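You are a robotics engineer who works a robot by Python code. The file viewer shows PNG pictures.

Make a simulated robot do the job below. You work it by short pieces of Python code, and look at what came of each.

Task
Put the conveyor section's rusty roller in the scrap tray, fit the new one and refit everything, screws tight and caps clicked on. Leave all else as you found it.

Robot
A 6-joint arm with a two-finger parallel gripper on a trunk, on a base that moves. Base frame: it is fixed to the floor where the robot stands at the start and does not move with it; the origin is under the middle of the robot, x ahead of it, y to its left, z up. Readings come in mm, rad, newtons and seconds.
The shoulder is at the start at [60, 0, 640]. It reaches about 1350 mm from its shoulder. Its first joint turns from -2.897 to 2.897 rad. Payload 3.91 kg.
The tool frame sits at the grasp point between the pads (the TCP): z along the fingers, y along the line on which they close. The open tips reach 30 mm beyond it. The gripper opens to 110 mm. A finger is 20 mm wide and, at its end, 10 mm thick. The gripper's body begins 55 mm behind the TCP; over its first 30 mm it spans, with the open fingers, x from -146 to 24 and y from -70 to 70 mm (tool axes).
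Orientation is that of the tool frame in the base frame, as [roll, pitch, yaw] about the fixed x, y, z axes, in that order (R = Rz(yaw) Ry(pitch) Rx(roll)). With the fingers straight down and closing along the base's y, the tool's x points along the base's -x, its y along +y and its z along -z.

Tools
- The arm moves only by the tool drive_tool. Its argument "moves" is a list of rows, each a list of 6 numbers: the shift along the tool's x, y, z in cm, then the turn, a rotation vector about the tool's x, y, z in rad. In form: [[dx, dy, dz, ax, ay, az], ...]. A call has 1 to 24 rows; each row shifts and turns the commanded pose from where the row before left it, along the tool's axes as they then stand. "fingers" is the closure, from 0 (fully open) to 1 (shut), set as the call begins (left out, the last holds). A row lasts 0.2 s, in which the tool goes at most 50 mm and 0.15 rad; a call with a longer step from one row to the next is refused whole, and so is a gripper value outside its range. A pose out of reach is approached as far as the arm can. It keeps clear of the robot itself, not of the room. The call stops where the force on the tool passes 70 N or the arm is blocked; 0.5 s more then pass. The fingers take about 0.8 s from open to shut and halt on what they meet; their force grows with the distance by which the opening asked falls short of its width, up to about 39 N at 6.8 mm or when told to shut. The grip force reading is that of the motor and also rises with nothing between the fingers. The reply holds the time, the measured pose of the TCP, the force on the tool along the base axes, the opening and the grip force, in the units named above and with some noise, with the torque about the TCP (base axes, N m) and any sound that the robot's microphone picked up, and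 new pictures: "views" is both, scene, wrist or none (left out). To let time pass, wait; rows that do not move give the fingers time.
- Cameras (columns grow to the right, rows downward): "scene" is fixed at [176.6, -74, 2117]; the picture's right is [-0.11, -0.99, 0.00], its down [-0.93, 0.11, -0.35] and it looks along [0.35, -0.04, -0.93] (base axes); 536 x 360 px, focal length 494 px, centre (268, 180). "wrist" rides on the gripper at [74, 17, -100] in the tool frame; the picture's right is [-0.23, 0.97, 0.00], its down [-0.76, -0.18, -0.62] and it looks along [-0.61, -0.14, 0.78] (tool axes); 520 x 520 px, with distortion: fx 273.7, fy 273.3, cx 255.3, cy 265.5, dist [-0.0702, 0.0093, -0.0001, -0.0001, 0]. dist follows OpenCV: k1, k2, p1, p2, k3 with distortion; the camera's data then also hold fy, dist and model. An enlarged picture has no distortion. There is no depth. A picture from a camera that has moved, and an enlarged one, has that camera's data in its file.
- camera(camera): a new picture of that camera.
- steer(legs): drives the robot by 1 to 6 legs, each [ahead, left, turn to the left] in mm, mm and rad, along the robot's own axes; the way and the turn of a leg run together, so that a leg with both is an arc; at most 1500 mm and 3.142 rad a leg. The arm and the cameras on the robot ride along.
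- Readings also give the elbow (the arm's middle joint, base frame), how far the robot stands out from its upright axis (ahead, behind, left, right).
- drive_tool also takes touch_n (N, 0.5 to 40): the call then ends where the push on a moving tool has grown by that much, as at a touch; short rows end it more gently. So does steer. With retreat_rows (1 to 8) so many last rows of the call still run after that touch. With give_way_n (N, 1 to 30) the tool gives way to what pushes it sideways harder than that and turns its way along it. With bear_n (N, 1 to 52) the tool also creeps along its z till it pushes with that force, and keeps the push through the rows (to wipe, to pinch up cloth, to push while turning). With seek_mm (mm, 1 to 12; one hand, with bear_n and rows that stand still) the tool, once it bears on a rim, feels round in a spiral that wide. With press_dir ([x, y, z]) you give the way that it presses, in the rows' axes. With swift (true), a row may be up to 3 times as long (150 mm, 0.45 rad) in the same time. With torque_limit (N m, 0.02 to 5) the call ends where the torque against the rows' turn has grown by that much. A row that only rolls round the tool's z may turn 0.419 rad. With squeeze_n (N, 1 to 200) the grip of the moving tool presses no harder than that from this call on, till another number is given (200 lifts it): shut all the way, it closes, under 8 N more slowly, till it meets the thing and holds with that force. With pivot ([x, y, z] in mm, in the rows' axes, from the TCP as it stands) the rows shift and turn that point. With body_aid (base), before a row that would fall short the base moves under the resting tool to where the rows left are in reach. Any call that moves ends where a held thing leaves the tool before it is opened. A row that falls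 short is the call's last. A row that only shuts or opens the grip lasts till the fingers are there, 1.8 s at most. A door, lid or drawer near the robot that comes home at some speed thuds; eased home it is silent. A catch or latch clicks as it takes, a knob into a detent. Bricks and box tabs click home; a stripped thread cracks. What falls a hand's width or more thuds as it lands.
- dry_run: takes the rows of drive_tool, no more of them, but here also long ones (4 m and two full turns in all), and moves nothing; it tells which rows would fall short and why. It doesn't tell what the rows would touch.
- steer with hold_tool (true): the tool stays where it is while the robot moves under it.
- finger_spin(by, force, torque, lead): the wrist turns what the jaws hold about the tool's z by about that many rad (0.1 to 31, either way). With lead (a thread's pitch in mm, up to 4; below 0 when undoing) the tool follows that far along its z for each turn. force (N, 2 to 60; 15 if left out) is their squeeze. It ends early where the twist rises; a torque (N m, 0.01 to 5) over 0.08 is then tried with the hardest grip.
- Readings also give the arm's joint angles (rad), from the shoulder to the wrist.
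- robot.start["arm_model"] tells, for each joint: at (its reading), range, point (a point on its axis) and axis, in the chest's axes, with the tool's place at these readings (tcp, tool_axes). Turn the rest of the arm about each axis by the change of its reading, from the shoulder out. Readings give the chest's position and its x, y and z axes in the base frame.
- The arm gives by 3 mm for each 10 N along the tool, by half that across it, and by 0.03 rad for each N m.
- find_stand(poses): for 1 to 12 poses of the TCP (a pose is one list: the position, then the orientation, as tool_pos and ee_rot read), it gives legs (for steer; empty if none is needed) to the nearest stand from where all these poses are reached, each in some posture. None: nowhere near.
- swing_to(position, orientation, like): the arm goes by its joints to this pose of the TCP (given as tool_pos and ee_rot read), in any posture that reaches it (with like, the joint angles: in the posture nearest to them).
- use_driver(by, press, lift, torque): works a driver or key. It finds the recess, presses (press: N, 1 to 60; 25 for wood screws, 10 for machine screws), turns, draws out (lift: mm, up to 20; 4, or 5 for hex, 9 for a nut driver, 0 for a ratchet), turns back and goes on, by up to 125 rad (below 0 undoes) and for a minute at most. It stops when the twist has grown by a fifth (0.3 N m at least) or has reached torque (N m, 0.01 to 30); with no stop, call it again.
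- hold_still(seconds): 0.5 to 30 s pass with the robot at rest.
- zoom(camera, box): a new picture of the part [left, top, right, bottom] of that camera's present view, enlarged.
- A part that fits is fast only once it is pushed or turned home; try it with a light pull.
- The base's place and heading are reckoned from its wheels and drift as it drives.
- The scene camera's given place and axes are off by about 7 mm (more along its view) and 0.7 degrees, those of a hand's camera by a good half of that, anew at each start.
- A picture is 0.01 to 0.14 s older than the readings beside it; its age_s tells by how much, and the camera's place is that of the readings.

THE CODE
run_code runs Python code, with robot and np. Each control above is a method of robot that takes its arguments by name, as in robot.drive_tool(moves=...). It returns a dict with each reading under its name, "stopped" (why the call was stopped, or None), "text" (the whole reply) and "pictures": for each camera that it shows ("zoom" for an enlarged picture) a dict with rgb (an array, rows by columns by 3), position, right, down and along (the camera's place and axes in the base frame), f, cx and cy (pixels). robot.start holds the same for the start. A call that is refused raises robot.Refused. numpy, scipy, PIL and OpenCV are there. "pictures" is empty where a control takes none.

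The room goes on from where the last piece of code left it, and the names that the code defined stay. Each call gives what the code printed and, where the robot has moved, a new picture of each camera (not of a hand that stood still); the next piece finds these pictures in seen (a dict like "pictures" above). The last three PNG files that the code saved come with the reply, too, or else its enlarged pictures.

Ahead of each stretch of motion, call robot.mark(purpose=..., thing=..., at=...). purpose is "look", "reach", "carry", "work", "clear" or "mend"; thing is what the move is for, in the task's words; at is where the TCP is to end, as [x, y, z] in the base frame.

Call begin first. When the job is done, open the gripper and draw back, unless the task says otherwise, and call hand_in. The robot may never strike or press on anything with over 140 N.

Request:
begin()

```text
The code runs in /workdir/runs/start0.
clock: 0.0
tool_pos: [430.8, -408.9, 1144.2]
ee_rot: [-3.14, -0.002, 3.141]
ft_force: [-0.7, -0.4, 0.1]
torque: [-0.02, 0.03, 0.01]
gripper_width: 110.2
grip_force: 0.0
joint angles: [0.836, -0.056, 0.0, 1.497, 0.0, 1.7, -0.836]
elbow: [67.4, -9.3, 1235.3]
robot x, y, heading: [1.9, -2.7, 0.003]
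stands out: [579.0, 305.0, 305.0, 479.0]
chest position: [60.6, -1.1, 640.2]
chest axes: [[1.0, 0.0, -0.0021], [0.0, 1.0, 0.0013], [0.0021, -0.0013, 1.0]]
at 0 s; pictures: scene, wrist
```

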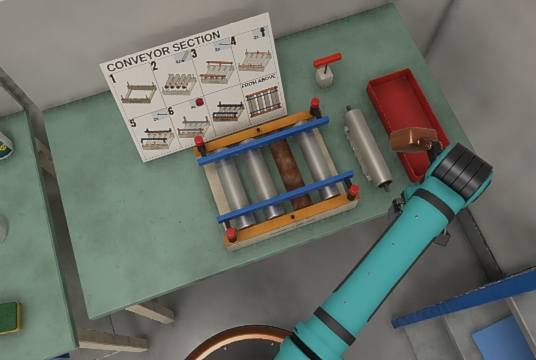

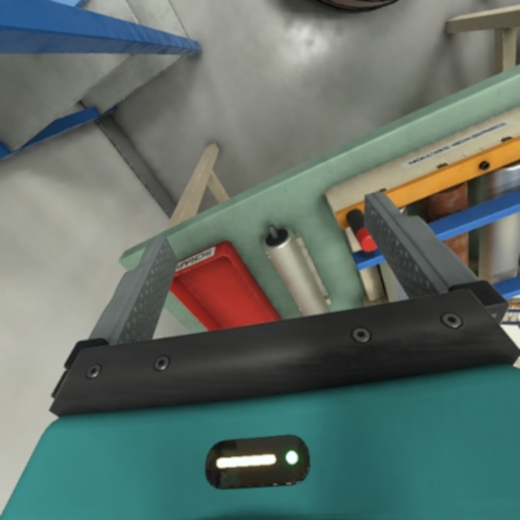

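```python
from PIL import Image
import cv2, json
print(robot.start.keys())
print(robot.start['arm_model'])
def sv(p,name):
    Image.fromarray(p['rgb']).save(name)
r=robot.zoom(camera='scene',box=[95,5,295,170]); p=r['pictures']['zoom']; print(p['rgb'].shape, {k:v for k,v in p.items() if k!='rgb'}); sv(p,'sheet.png')
r=robot.zoom(camera='scene',box=[185,90,375,260]); p=r['pictures']['zoom']; sv(p,'conv.png'); Zc=p
r=robot.zoom(camera='scene',box=[295,40,465,200]); p=r['pictures']['zoom']; sv(p,'right.png'); Zr=p
print({k:v for k,v in robot.start['pictures']['wrist'].items() if k!='rgb'})
print({k:v for k,v in robot.start['pictures']['scene'].items() if k!='rgb'})
```

```text
dict_keys(['stopped', 'text', 'clock', 'tool_pos', 'ee_rot', 'ft_force', 'torque', 'gripper_width', 'grip_force', 'joint angles', 'elbow', 'robot x, y, heading', 'stands out', 'chest position', 'chest axes', 'pictures', 'arm_model'])
{'at': [0.83601, -0.05637, 0.0, 1.49714, 0.00052, 1.6996, -0.83601], 'range': [[-2.86234, 2.86234], [-1.46608, 2.05949], [0.0, 0.0], [0.03491, 2.56563], [-2.86234, 2.86234], [-2.00713, 2.00713], [-3.00197, 3.00197]], 'point': [[-1.0, 0.6, -149.3], [-1.4, 0.8, 0.7], [-8.5, 8.5, 178.2], [5.9, -7.9, 595.1], [118.2, -132.2, 664.1], [365.4, -405.9, 713.2], [365.6, -406.0, 643.2]], 'axis': [[0.0021, -0.0013, -1.0], [0.742, 0.6704, 0.0007], [0.0, 0.0, 0.0], [0.742, 0.6704, 0.0007], [0.6645, -0.7356, 0.132], [0.742, 0.6704, 0.0012], [0.0033, -0.0018, -1.0]], 'slides': [False, False, False, False, False, False, False], 'tcp': [366.1, -406.2, 508.2], 'tool_axes': [[-1.0, 0.0, -0.0033], [0.0, 1.0, -0.0018], [0.0033, -0.0018, -1.0]]}
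(360, 536, 3) {'position': array([ 176.6,  -74. , 2117. ]), 'right': array([-0.1133, -0.9936,  0.    ]), 'down': array([-0.9289,  0.1059, -0.3548]), 'along': array([ 0.3526, -0.0402, -0.9349]), 'f': 1079.0, 'cx': 427.3, 'cy': 381.8, 'age_s': 0.045}
{'position': array([ 358.2, -390.9, 1244.5]), 'right': array([0.2274, 0.9738, 0.0011]), 'down': array([ 0.7618, -0.1786,  0.6227]), 'along': array([ 0.6066, -0.1408, -0.7825]), 'f': 273.7, 'cx': 255.3, 'cy': 265.5, 'fy': 273.3, 'dist': array([-0.0702,  0.0093, -0.0001, -0.0001,  0.    ]), 'model': 'radial', 'age_s': 0.029}
{'position': array([ 176.6,  -74. , 2117. ]), 'right': array([-0.1133, -0.9936,  0.    ]), 'down': array([-0.9289,  0.1059, -0.3548]), 'along': array([ 0.3526, -0.0402, -0.9349]), 'f': 494.5, 'cx': 268.0, 'cy': 180.0, 'age_s': 0.045}
at 0 s; pictures: sheet.png, conv.png, right.png
```

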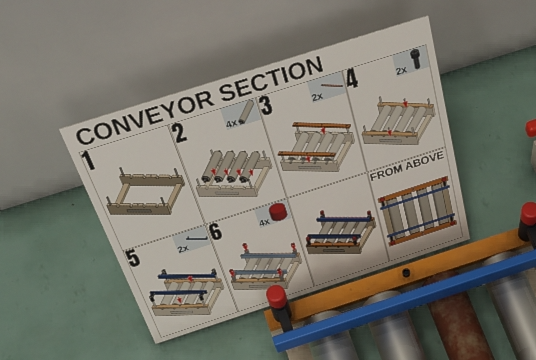

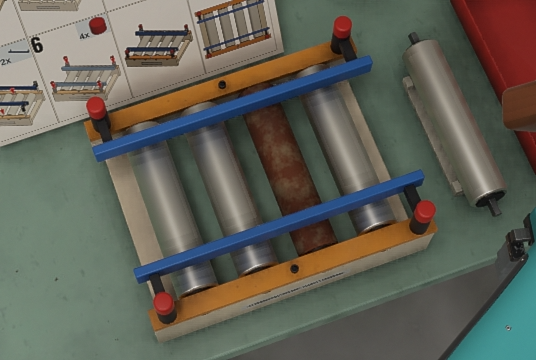

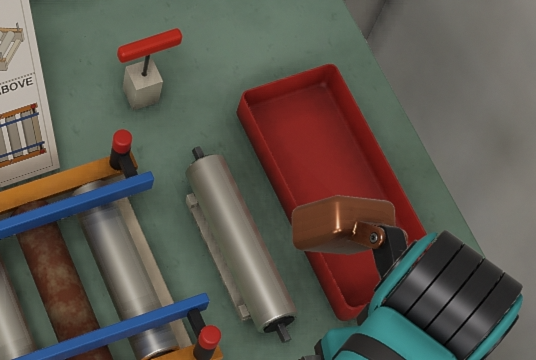

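```python
def zs(box,name=None,cam='scene'):
    r=robot.zoom(camera=cam,box=box); p=r['pictures']['zoom']
    if name: sv(p,name)
    return p
def grid(ps,name,cols=2,scale=1.5):
    ims=[cv2.resize(p['rgb'] if isinstance(p,dict) else p,None,fx=scale,fy=scale,interpolation=cv2.INTER_CUBIC) for p in ps]
    h=max(i.shape[0] for i in ims); w=max(i.shape[1] for i in ims)
    rows=(len(ims)+cols-1)//cols
    o=np.zeros((rows*h,cols*w,3),np.uint8)
    for k,i in enumerate(ims):
        o[(k//cols)*h:(k//cols)*h+i.shape[0],(k%cols)*w:(k%cols)*w+i.shape[1]]=i
    Image.fromarray(o).save(name)
ps=[zs(b) for b in ([105,55,195,115],[185,25,275,85],[125,105,215,165],[200,75,290,135])]
grid(ps,'a.png')
ps=[zs(b) for b in ([185,125,275,185],[255,90,345,150],[205,195,295,255],[280,165,370,225])]
grid(ps,'b.png')
```

```text
at 0 s; pictures: a.png, b.png
```

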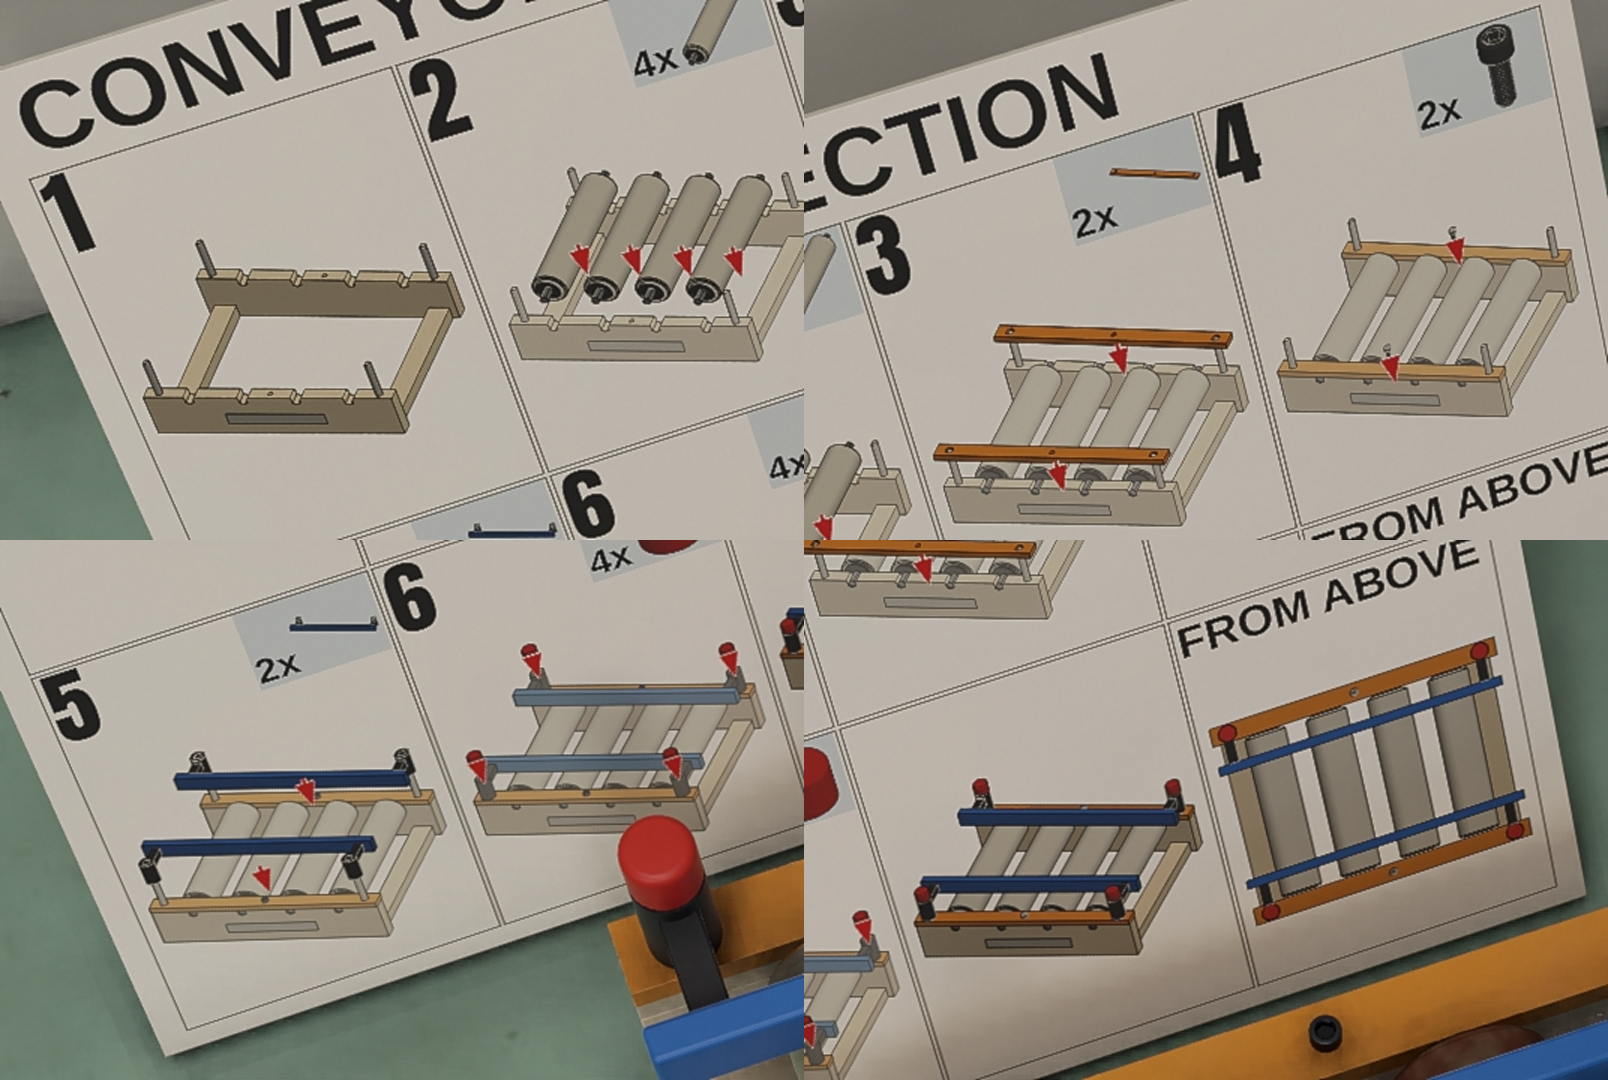

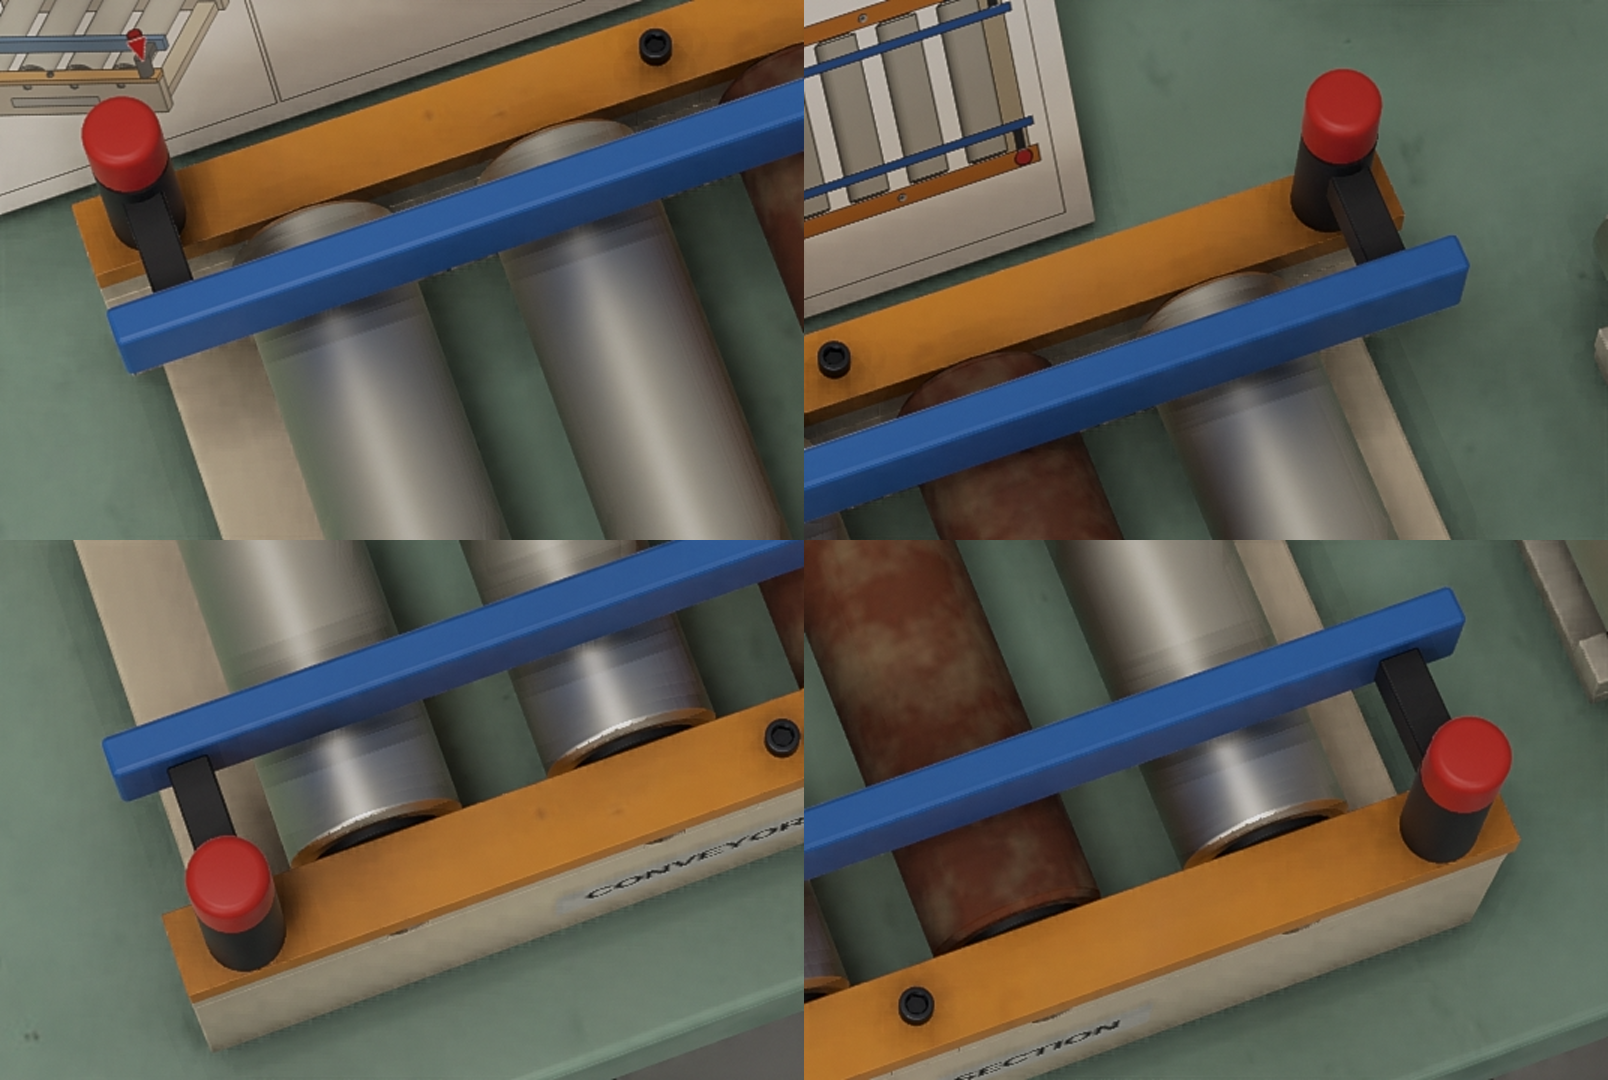

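```python
ps=[zs(b) for b in ([295,42,355,98],[330,95,400,155],[345,145,415,205],[355,60,445,130])]
grid(ps,'a.png')
ps=[zs(b,cam='wrist') for b in ([310,160,430,280],[410,100,520,210],[230,200,350,320],[160,220,280,340])]
grid(ps,'b.png')
ps=[zs(b) for b in ([0,60,268,360],[150,180,536,360],[245,22,275,42],[188,92,215,112])]
grid(ps,'c.png')
```

```text
at 0 s; pictures: a.png, b.png, c.png
```

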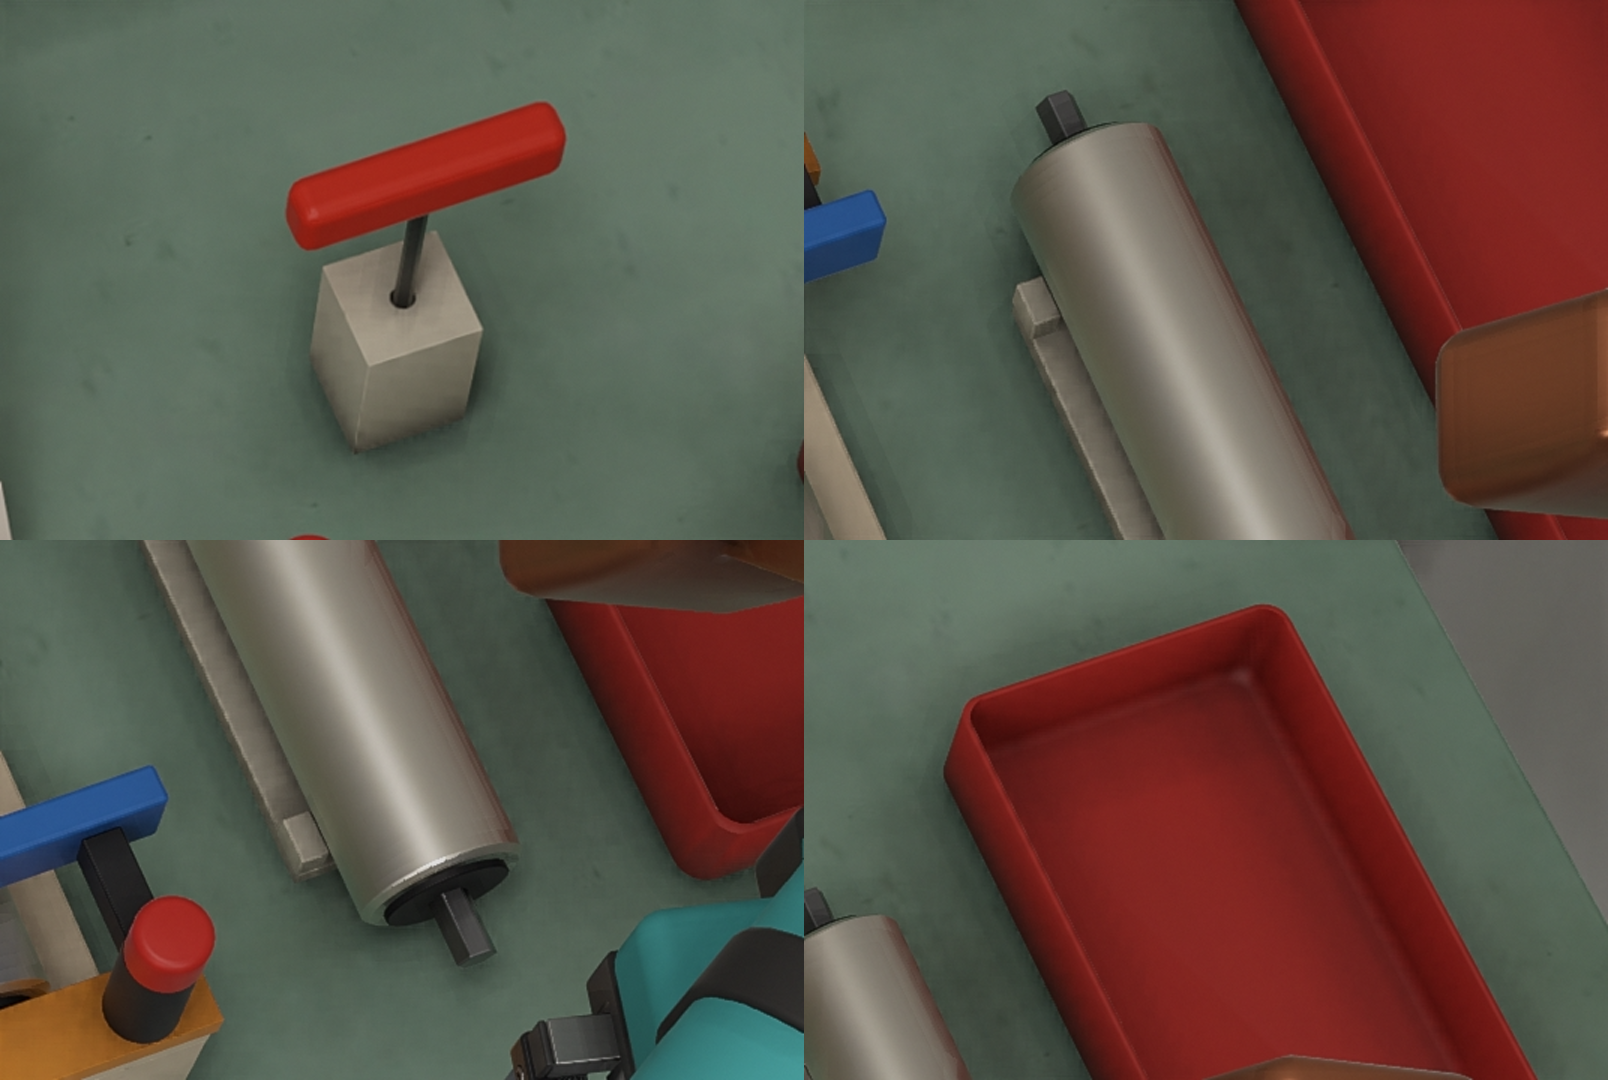

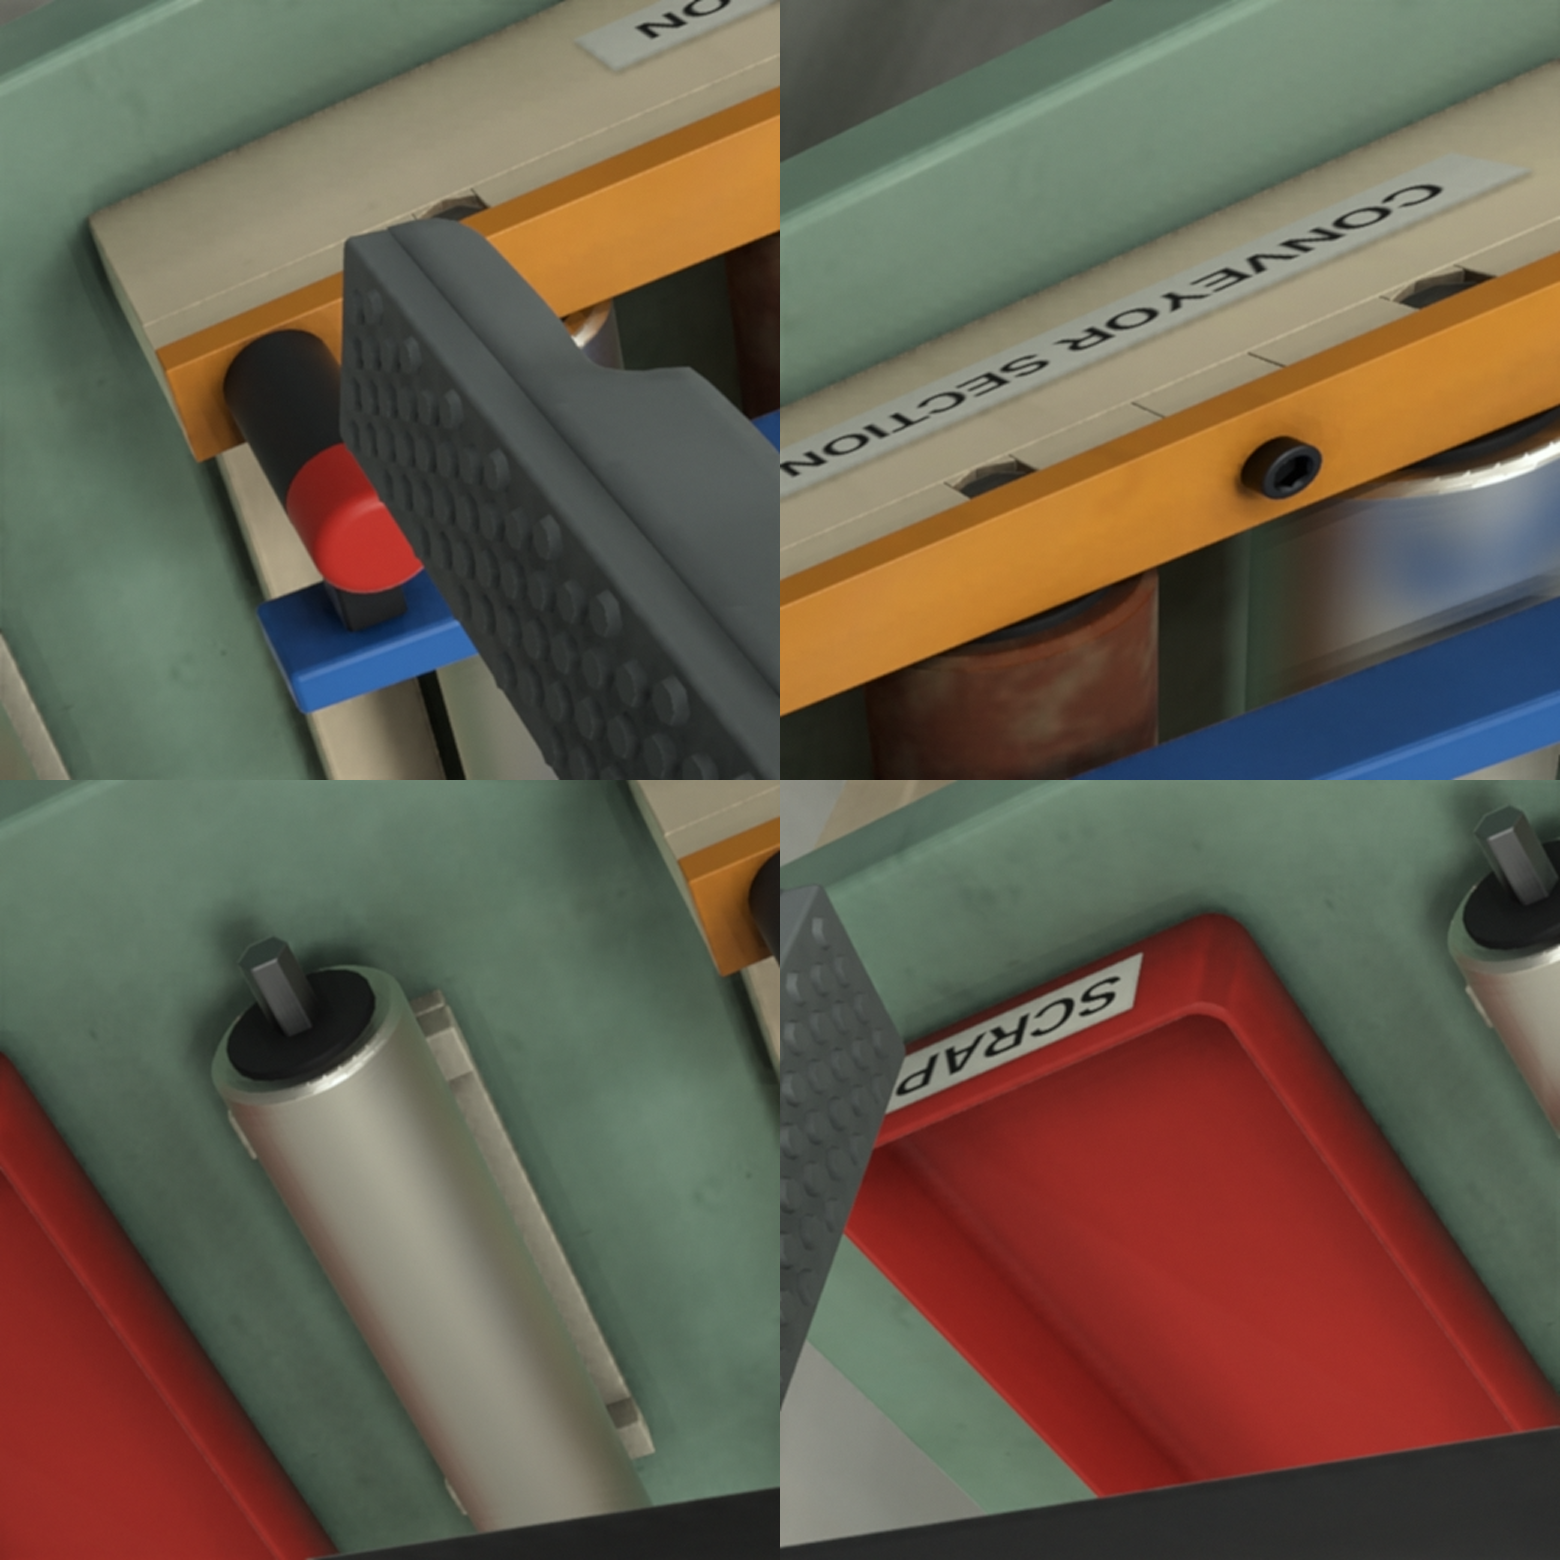

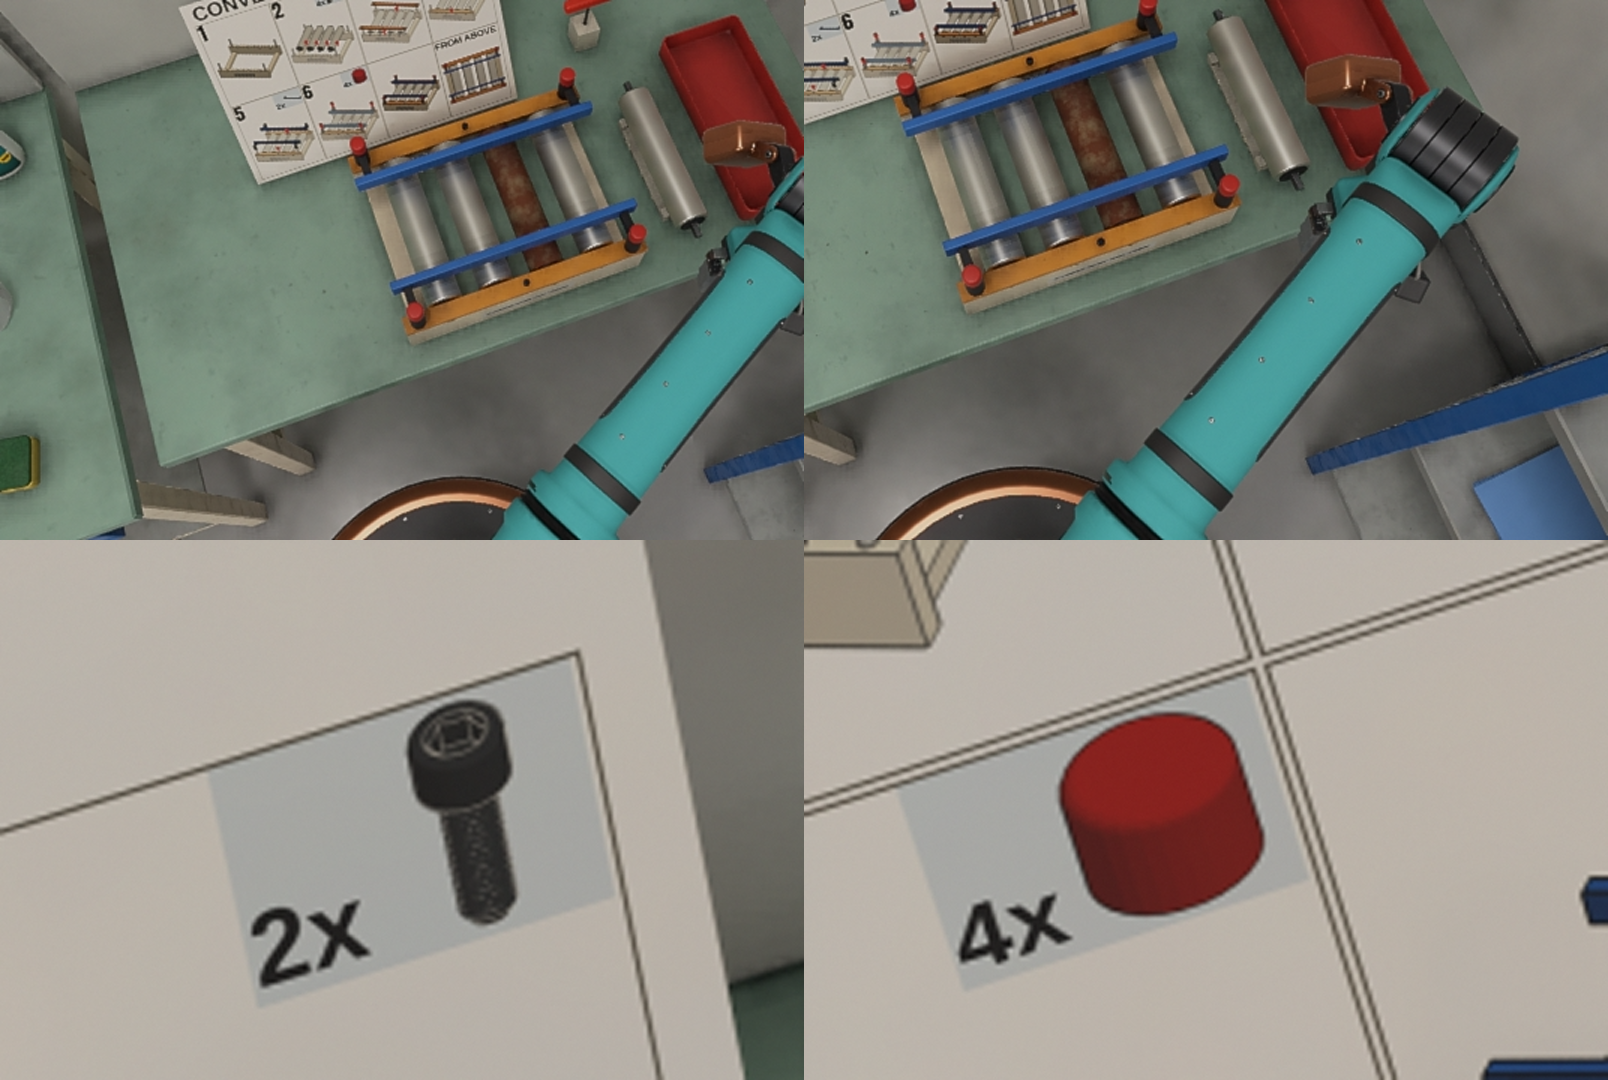

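```python
from scipy.spatial.transform import Rotation as Ro
from scipy.optimize import least_squares
np.set_printoptions(precision=2,suppress=True,linewidth=160)
S=[zs(b) for b in ([185,125,275,185],[255,90,345,150],[205,195,295,255],[280,165,370,225])]
S2=[zs(b) for b in ([295,42,355,98],[330,95,400,155],[345,145,415,205],[355,60,445,130])]
W0=[zs(b,cam='wrist') for b in ([310,160,430,280],[410,100,520,210],[230,200,350,320],[160,220,280,340])]
def gp(ps,X,Y,scale=1.5,cols=2):
    h=int(max(p['rgb'].shape[0] for p in ps)*scale); w=int(max(p['rgb'].shape[1] for p in ps)*scale)
    k=int(Y//h)*cols+int(X//w)
    return ps[k],((X%w)+0.5)/scale-0.5,((Y%h)+0.5)/scale-0.5
def ray(p,u,v):
    if 'dist' in p and p['dist'] is not None and np.any(p['dist']):
        K=np.array([[p['f'],0,p['cx']],[0,p.get('fy',p['f']),p['cy']],[0,0,1]])
        x,y=cv2.undistortPoints(np.array([[[u,v]]],float),K,np.array(p['dist']))[0,0]
    else:
        x=(u-p['cx'])/p['f']; y=(v-p['cy'])/p.get('fy',p['f'])
    d=p['along']+x*p['right']+y*p['down']
    return np.array(p['position'],float),d/np.linalg.norm(d)
def tri(*rs):
    A=np.zeros((3,3));b=np.zeros(3)
    for o,d in rs:
        M=np.eye(3)-np.outer(d,d);A+=M;b+=M@o
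    x=np.linalg.solve(A,b)
    return x,[round(float(np.linalg.norm(np.cross(x-o,d))),1) for o,d in rs]
def onz(r,z):
    o,d=r; return o+d*(z-o[2])/d[2]
print({k:v for k,v in W0[0].items() if k!='rgb'})
print('screw near',tri(ray(*gp(S,916,1003)),ray(*gp(W0,1292,471))))
print('cap NR',tri(ray(*gp(S,1471,753)),ray(*gp(W0,373,547))))
print('frame corner bottom',tri(ray(*gp(S,1473,921)),ray(*gp(W0,90,220))))
print('bar corner top',tri(ray(*gp(S,1519,836)),ray(*gp(W0,168,372))))
print('axle end',tri(ray(*gp(S2,476,957)),ray(*gp(W0,265,957))))
print('guide end',tri(ray(*gp(S,1464,618)),ray(*gp(W0,292,680))))
```

```text
{'position': array([ 358.2, -390.9, 1244.5]), 'right': array([0.23, 0.97, 0.  ]), 'down': array([ 0.76, -0.18,  0.62]), 'along': array([ 0.61, -0.14, -0.78]), 'f': 1121.5, 'cx': -225.0, 'cy': 454.5, 'age_s': 0.029}
screw near (array([ 505.68, -170.73,  963.06]), [5.0, 5.0])
cap NR (array([ 539.58, -317.02, 1019.13]), [7.4, 7.4])
frame corner bottom (array([ 528.88, -337.04,  900.67]), [6.4, 6.4])
bar corner top (array([ 530.57, -337.47,  968.51]), [7.9, 7.9])
axle end (array([ 554.01, -419.52,  924.48]), [9.4, 9.4])
guide end (array([ 584.92, -325.1 ,  997.59]), [8.9, 8.9])
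at 0 s; pictures: 034_zoom.png, 035_zoom.png, 036_zoom.png
```

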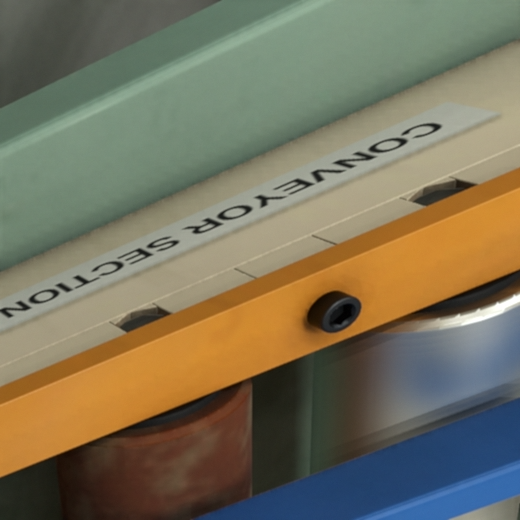

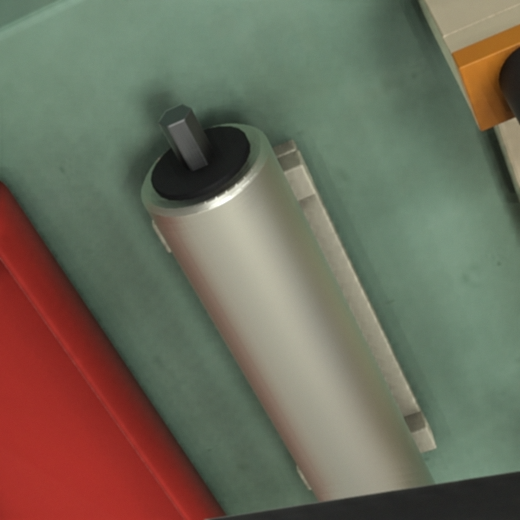

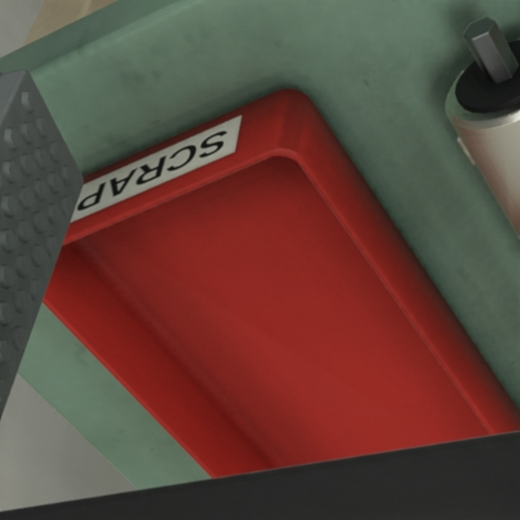

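```python
sc=robot.start['pictures']['scene']
pts={}
for n,(X,Y,z) in dict(capFL=(121,129,1015),capFR=(1344,101,1015),capNL=(230,872,1015),capNR=(1471,753,1015),scrF=(655,43,970),scrN=(916,1003,970),
   barFLo=(73,204,964),barFLi=(98,275,964),barNLi=(163,916,964),barNLo=(191,996,964),barNRo=(1519,836,964),barFRi=(1404,213,964),
   gFL=(115,325,1000),gFR=(1460,250,1000),gNL=(110,755,1000),gNR=(1457,603,1000),botNL=(212,1050,900),botNR=(1473,921,900),sheetBR=(1094,221,900)).items():
    pts[n]=onz(ray(*gp(S,X,Y)),z); print(n,pts[n])
for a,b in (('capFL','capFR'),('capNL','capNR'),('capNL','capFL'),('capNR','capFR'),('scrN','scrF'),('barFLo','barFLi'),('barNLi','barNLo'),('gFL','gFR'),('botNL','botNR')):
    d=pts[b]-pts[a]; print(a,b,np.linalg.norm(d),np.degrees(np.arctan2(d[1],d[0])))
for n,(u,v,z) in dict(tNL=(90,319,900),tFL=(45,110,900),tFR=(392,3,900),tN=(390,213,900),sBL=(143,163,900),sBR=(287,114,900),sTL=(99,64,1000),sTR=(270,12,1000),sTL2=(99,64,1100),sTR2=(270,12,1100),sTL3=(99,64,900),sTR3=(270,12,900)).items():
    pts[n]=onz(ray(sc,u,v),z); print(n,pts[n])
for n,(X,Y,z) in dict(keyhole=(403,298,950),keybase=(356,452,900),keybase2=(466,414,900),keyL=(300,200,1010),keyR=(552,120,1010),axF=(1055,98,930),axN=(476,957,930),trayFL=(972,703,945),trayFR=(1272,606,945),trayNL=(735,828,945)).items():
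    pts[n]=onz(ray(*gp(S2,X,Y)),z); print(n,pts[n])
```

```text
capFL [ 718.31   36.31 1015.  ]
capFR [ 791.43 -265.2  1015.  ]
capNL [ 475.45  -22.06 1015.  ]
capNR [ 547.37 -322.77 1015.  ]
scrF [ 750.37 -114.21  970.  ]
scrN [ 508.71 -171.41  970.  ]
barFLo [721.25  56.58 964.  ]
barFLi [698.3   50.85 964.  ]
barNLi [479.25  -0.8  964.  ]
barNLo [456.68  -6.42 964.  ]
barNRo [ 539.07 -343.16  964.  ]
barFRi [ 780.77 -286.07  964.  ]
gFL [ 666.53   43.24 1000.  ]
gFR [ 748.39 -293.45 1000.  ]
gNL [ 514.59    7.22 1000.  ]
gNR [ 595.64 -329.96 1000.  ]
botNL [456.25  -7.21 900.  ]
botNR [ 535.18 -340.28  900.  ]
sheetBR [ 822.43 -201.86  900.  ]
capFL capFR 310.2565554653653 -76.36813550403389
capNL capNR 309.1866374185792 -76.54879402768874
capNL capFL 249.77884497599112 13.515366722851207
capNR capFR 250.75819260557952 13.271002479123629
scrN scrF 248.3344626345476 13.316961099162382
barFLo barFLi 23.660922735604448 -165.961666681122
barNLi barNLo 23.25963077327809 -166.01640099225733
gFL gFR 346.49701451256436 -76.33562500871888
botNL botNR 342.2925452955875 -76.66871173348383
tNL [332.19 334.43 900.  ]
tFL [912.83 466.47 900.  ]
tFR [1165.8  -566.97  900.  ]
tN [ 510.07 -427.29  900.  ]
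sBL [721.56 199.45 900.  ]
sBR [ 824.11 -200.85  900.  ]
sTL [ 975.62  286.06 1000.  ]
sTR [1092.47 -184.   1000.  ]
sTL2 [ 904.09  253.82 1100.  ]
sTR2 [1010.47 -174.15 1100.  ]
sTL3 [1047.15  318.29  900.  ]
sTR3 [1174.46 -193.85  900.  ]
keyhole [ 912.01 -315.83  950.  ]
keybase [ 892.99 -304.37  900.  ]
keybase2 [ 902.05 -338.49  900.  ]
keyL [ 908.2  -280.27 1010.  ]
keyR [ 925.93 -352.85 1010.  ]
axF [ 814.02 -366.4   930.  ]
axN [ 559.04 -425.52  930.  ]
trayFL [ 875.32 -434.28  945.  ]
trayFR [ 902.85 -548.89  945.  ]
trayNL [ 583.91 -501.41  945.  ]
at 0 s; pictures: none, as the robot has not moved
```

```python
rs=[robot.camera(camera='wrist') for i in range(6)]
print(rs[0].keys()); print(rs[0]['text'])
for r in rs: print(r.get('tool_pos'),r.get('ee_rot'),r['pictures']['wrist']['position'],np.array(r['pictures']['wrist']['along']).tolist(), r.get('clock'))
F0=[zs(b,cam='wrist') for b in ([80,215,220,355],[345,175,485,315])]
grid(F0,'a.png')
```

```text
dict_keys(['stopped', 'text', 'taken', 'pictures'])
taken
None None [ 358.2 -390.9 1244.5] [0.6066, -0.1408, -0.7825] None
None None [ 358.2 -390.9 1244.5] [0.6066, -0.1408, -0.7825] None
None None [ 358.2 -390.9 1244.5] [0.6066, -0.1408, -0.7825] None
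None None [ 358.2 -390.9 1244.5] [0.6066, -0.1408, -0.7825] None
None None [ 358.2 -390.9 1244.5] [0.6066, -0.1408, -0.7825] None
None None [ 358.2 -390.9 1244.5] [0.6066, -0.1408, -0.7825] None
at 0 s; pictures: a.png
```

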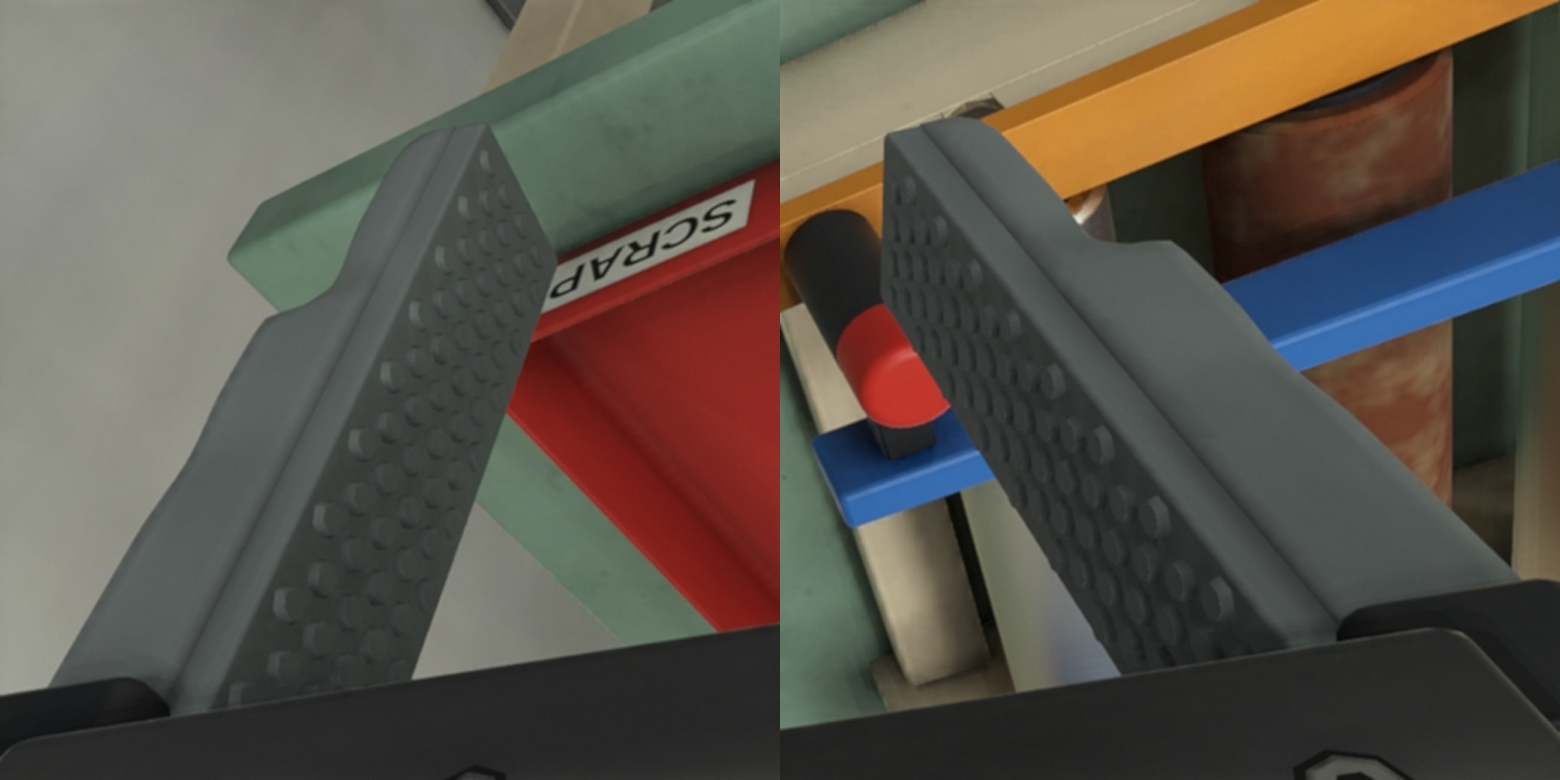

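```python
def Rm(e): return Ro.from_euler('xyz',e).as_matrix()
st=robot.start
print(st['tool_pos'],st['ee_rot'],type(st['tool_pos']))
R0=Rm(st['ee_rot']); p0=np.array(st['tool_pos'])
w=st['pictures']['wrist']
np.set_printoptions(precision=4)
print(R0.T@(w['position']-p0), R0.T@w['right'],R0.T@w['down'],R0.T@w['along'])
for n,(X,Y,y) in dict(Lp=(488,124,-55),Lm=(557,260,-55),Rp=(885,135,55),Rm=(882,290,55),Lroot=(215,708,-55),Lroot2=(411,680,-55),Rroot=(1285,648,55),Rroot2=(1122,674,55)).items():
    o,d=ray(*gp(F0,X,Y)); o=R0.T@(o-p0); d=R0.T@d
    print(n,o+d*(y-o[1])/d[1], o+d*(30-o[2])/d[2])
np.set_printoptions(precision=2)
```

```text
[430.8, -408.9, 1144.2] [-3.14, -0.002, 3.141] <class 'list'>
[  72.8111   17.7974 -100.1831] [-0.2268  0.9739 -0.0031] [-0.7607 -0.1791 -0.6239] [-0.6082 -0.1392  0.7815]
Lp [ -1.7134 -55.      40.1492] [  3.6764 -49.7351  30.    ]
Lm [-21.4962 -55.      39.8468] [-14.8645 -49.8809  30.    ]
Rp [11.3734 55.     15.7741] [ 3.8361 59.5641 30.    ]
Rm [-4.5644 55.     15.6748] [-14.1315  59.5999  30.    ]
Lroot [ -1.9297 -55.     -37.3027] [ -81.9271 -132.9172   30.    ]
Lroot2 [-21.9132 -55.     -20.7239] [ -82.3819 -101.4713   30.    ]
Rroot [ 11.923   55.     -48.7438] [-81.2853 111.9501  30.    ]
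Rroot2 [ -4.7952  55.     -34.6995] [-81.4724  91.7572  30.    ]
at 0 s; pictures: none, as the robot has not moved
```

```python
for i in range(3):
    r=robot.hold_still(seconds=0.5); c=robot.camera(camera='wrist')['pictures']['wrist']
    print(r['tool_pos'],r['ee_rot'],r['joint angles'],r['ft_force'],c['position'],c['along'].tolist(),c['right'].tolist(),r['chest position'],r['robot x, y, heading'])
print(r['text'])
```

```text
[431.1, -408.9, 1143.8] [3.141, -0.002, 3.141] [0.836, -0.056, 0.0, 1.497, 0.0, 1.7, -0.836] [0.2, 0.4, 0.1] [ 358.6 -391.1 1244.2] [0.6057, -0.1399, -0.7833] [0.2274, 0.9739, 0.0019] [60.6, -1.1, 640.2] [1.9, -2.7, 0.003]
[431.1, -409.0, 1143.9] [3.141, -0.002, 3.141] [0.836, -0.056, 0.0, 1.497, 0.0, 1.7, -0.836] [0.0, 0.1, 0.0] [ 358.6 -391.1 1244.2] [0.6058, -0.14, -0.7832] [0.2274, 0.9738, 0.0019] [60.6, -1.1, 640.2] [1.9, -2.7, 0.003]
[431.1, -409.0, 1143.9] [3.141, -0.002, 3.141] [0.836, -0.056, 0.0, 1.497, 0.0, 1.7, -0.836] [-0.7, 0.5, 0.0] [ 358.6 -391.1 1244.2] [0.6058, -0.14, -0.7833] [0.2274, 0.9738, 0.0019] [60.6, -1.1, 640.2] [1.9, -2.7, 0.003]
clock: 1.5
tool_pos: [431.1, -409.0, 1143.9]
ee_rot: [3.141, -0.002, 3.141]
ft_force: [-0.7, 0.5, 0.0]
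mean force: [0.05, 0.22, 0.25]
torque: [0.02, 0.02, -0.01]
gripper_width: 110.2
grip_force: 0.1
joint angles: [0.836, -0.056, 0.0, 1.497, 0.0, 1.7, -0.836]
elbow: [70.1, -8.7, 1234.3]
robot x, y, heading: [1.9, -2.7, 0.003]
stands out: [580.0, 305.0, 305.0, 479.0]
chest position: [60.6, -1.1, 640.2]
chest axes: [[1.0, 0.0, -0.0021], [0.0, 1.0, 0.0013], [0.0021, -0.0013, 1.0]]
at 2 s; pictures: scene, wrist
```

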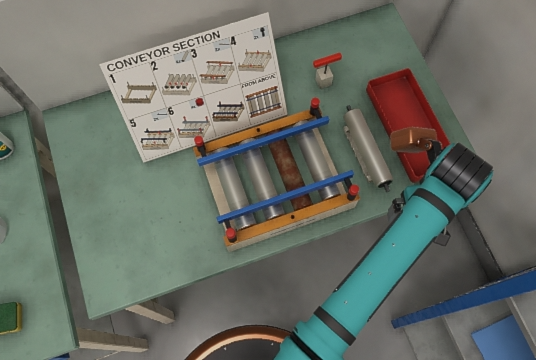

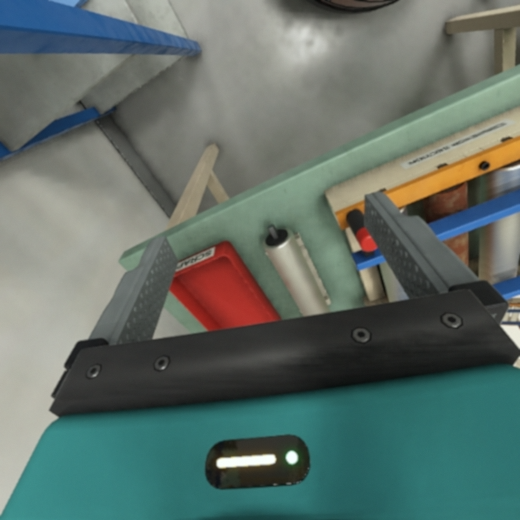

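```python
from scipy.spatial.transform import Slerp
def Rpsi(deg):
    a=np.radians(deg);c,s=np.cos(a),np.sin(a)
    return np.array([[-c,-s,0],[-s,c,0],[0,0,-1.]]).T
last=r
LOG=[]
def camR(p): return np.array([p['right'],p['down'],p['along']],float).T
Mn=Rm(last['ee_rot']).T@camR(c); tn=Rm(last['ee_rot']).T@(c['position']-np.array(last['tool_pos']))
def cur(): return np.array(last['tool_pos'],float),Rm(last['ee_rot'])
def psi_of(R): return np.degrees(np.arctan2(-R[1,0],-R[0,0]))
def show(r,tag=''):
    R=Rm(r['ee_rot'])
    print(tag,'t',r['clock'],'pos',r['tool_pos'],'psi %.2f'%psi_of(R),'tilt',np.round(R[:2,2]*1000,0),'F',r.get('mean force',r['ft_force']),'T',r['torque'],'w',r['gripper_width'],r['grip_force'],'stop',r['stopped'],
          [l for l in r['text'].split('\n') if not any(l.startswith(k) for k in ('clock','tool_pos','ee_rot','ft_force','mean force','torque:','gripper_width','grip_force','joint angles','elbow','robot x','stands out','chest'))])
def do(fn,tag='',**kw):
    global last
    r=fn(**kw); last=r; LOG.append((tag,kw,{k:v for k,v in r.items() if k!='pictures'})); show(r,tag); return r
def rows_of(poses,p,R):
    rows=[]
    for q,Q in poses:
        rows.append([float(x) for x in np.r_[R.T@(q-p)/10,Ro.from_matrix(R.T@Q).as_rotvec()]]); p,R=q,Q
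    return rows
def plan(wps,blend=40,vmax=46,wmax=0.14,acc=20,vend=None,start=None):
    p,R=start if start is not None else cur()
    P=[p];Q=[R]
    for wp in wps:
        if isinstance(wp,tuple): q,Rq=wp
        else: q,Rq=wp,Q[-1]
        P.append(np.array(q,float));Q.append(Rq)
    n=len(P); bl=np.broadcast_to(blend,(max(n-2,1),))
    rv=np.array([Ro.from_matrix(Qi@Q[0].T).as_rotvec() for Qi in Q])
    X=np.c_[np.array(P),rv*vmax/wmax]
    D=[X[0]]
    for i in range(1,n-1):
        la=np.linalg.norm(X[i,:3]-X[i-1,:3])+1e-9;lb=np.linalg.norm(X[i+1,:3]-X[i,:3])+1e-9
        fa=min(bl[i-1]/la,0.5 if i>1 else 1.0);fb=min(bl[i-1]/lb,0.5 if i<n-2 else 1.0)
        A=X[i]+(X[i-1]-X[i])*fa;B=X[i]+(X[i+1]-X[i])*fb
        for t in np.linspace(0,1,20): D.append((1-t)**2*A+2*t*(1-t)*X[i]+t*t*B)
    D.append(X[-1]);D=np.array(D)
    ds=np.maximum(np.linalg.norm(np.diff(D[:,:3],axis=0),axis=1),np.linalg.norm(np.diff(D[:,3:],axis=0),axis=1))+1e-9
    s=np.r_[0,np.cumsum(ds)];L=s[-1]
    for N in range(1,200):
        k=np.arange(N); v=np.minimum(np.minimum((k+0.7)*acc,(N-k-0.4)*(vend or acc)),vmax)
        if v.sum()>=L: break
    ss=np.cumsum(v)*L/v.sum()
    Y=np.array([np.interp(ss,s,D[:,j]) for j in range(6)]).T
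    poses=[(y[:3],Ro.from_rotvec(y[3:]*wmax/vmax).as_matrix()@Q[0]) for y in Y]
    return rows_of(poses,p,R)
def go(wps,tag='go',fingers=None,blend=40,vmax=46,acc=20,vend=None,start=None,pre=0,post=0,**kw):
    rows=[[0.]*6]*pre+plan(wps,blend,vmax,0.14,acc,vend,start)+[[0.]*6]*post
    if fingers is not None: kw['fingers']=fingers
    while rows:
        r=do(robot.drive_tool,tag,moves=rows[:24],**kw); rows=rows[24:]
        if r['stopped']: break
    return r
def fo(wmm): return float(1-wmm/110.)
def mark(p,t,at): robot.mark(purpose=p,thing=t,at=[float(x) for x in at])
PB=-76.6
tgt=np.array([541,-318,1105.])
mark('reach','cap (near right)',[541,-318,1035])
print(robot.dry_run(moves=plan([(tgt,Rpsi(PB))]))['text'])
go([(tgt,Rpsi(PB))],fingers=fo(46))
print(last['joint angles'])
```

```text
every row is in reach
go t 5.2 pos [539.0, -317.1, 1106.0] psi -76.41 tilt [4. 2.] F [0.0, 0.5, -0.5] T [0.03, -0.02, -0.03] w 46.2 0.0 stop None ["joints allow a turn about the tool's z of: [2.269, -3.665]"]
[0.586, -0.031, 0.0, 1.541, 0.003, 1.625, 0.749]
at 5 s; pictures: scene, wrist
```

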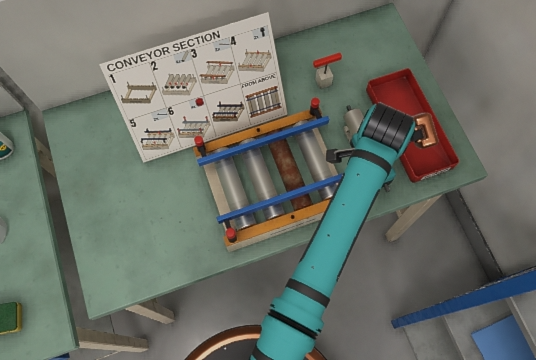

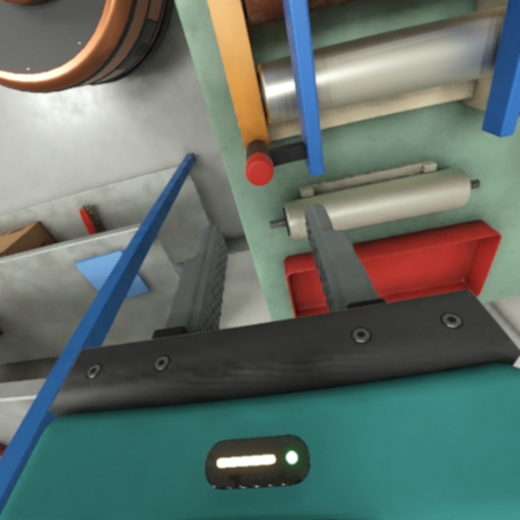

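```python
def snap(boxes,cam='wrist'):
    ps=[zs(b,cam=cam) for b in boxes]
    for p in ps: p['tcp']=np.array(last['tool_pos']); p['Rt']=Rm(last['ee_rot']); p['w']=last['gripper_width']; p['cam']=cam
    return ps
for p in W0+F0: p['tcp']=p0;p['Rt']=R0;p['w']=110.2;p['cam']='wrist'
W1=snap([[230,110,330,210],[255,170,355,270],[165,200,265,300],[400,95,520,215]])
grid(W1,'a.png')
W1b=snap([[200,0,340,140],[400,180,520,300]])
grid(W1b,'b.png')
S3=snap([[365,60,485,190],[380,130,500,210]],'scene')
grid(S3,'c.png')
print(onz(ray(seen['scene'],393,323),0),onz(ray(seen['wrist'],190,157),0))
```

```text
[ 289.52 -606.03    0.  ] [ 263.66 -599.6     0.  ]
at 5 s; pictures: a.png, b.png, c.png
```

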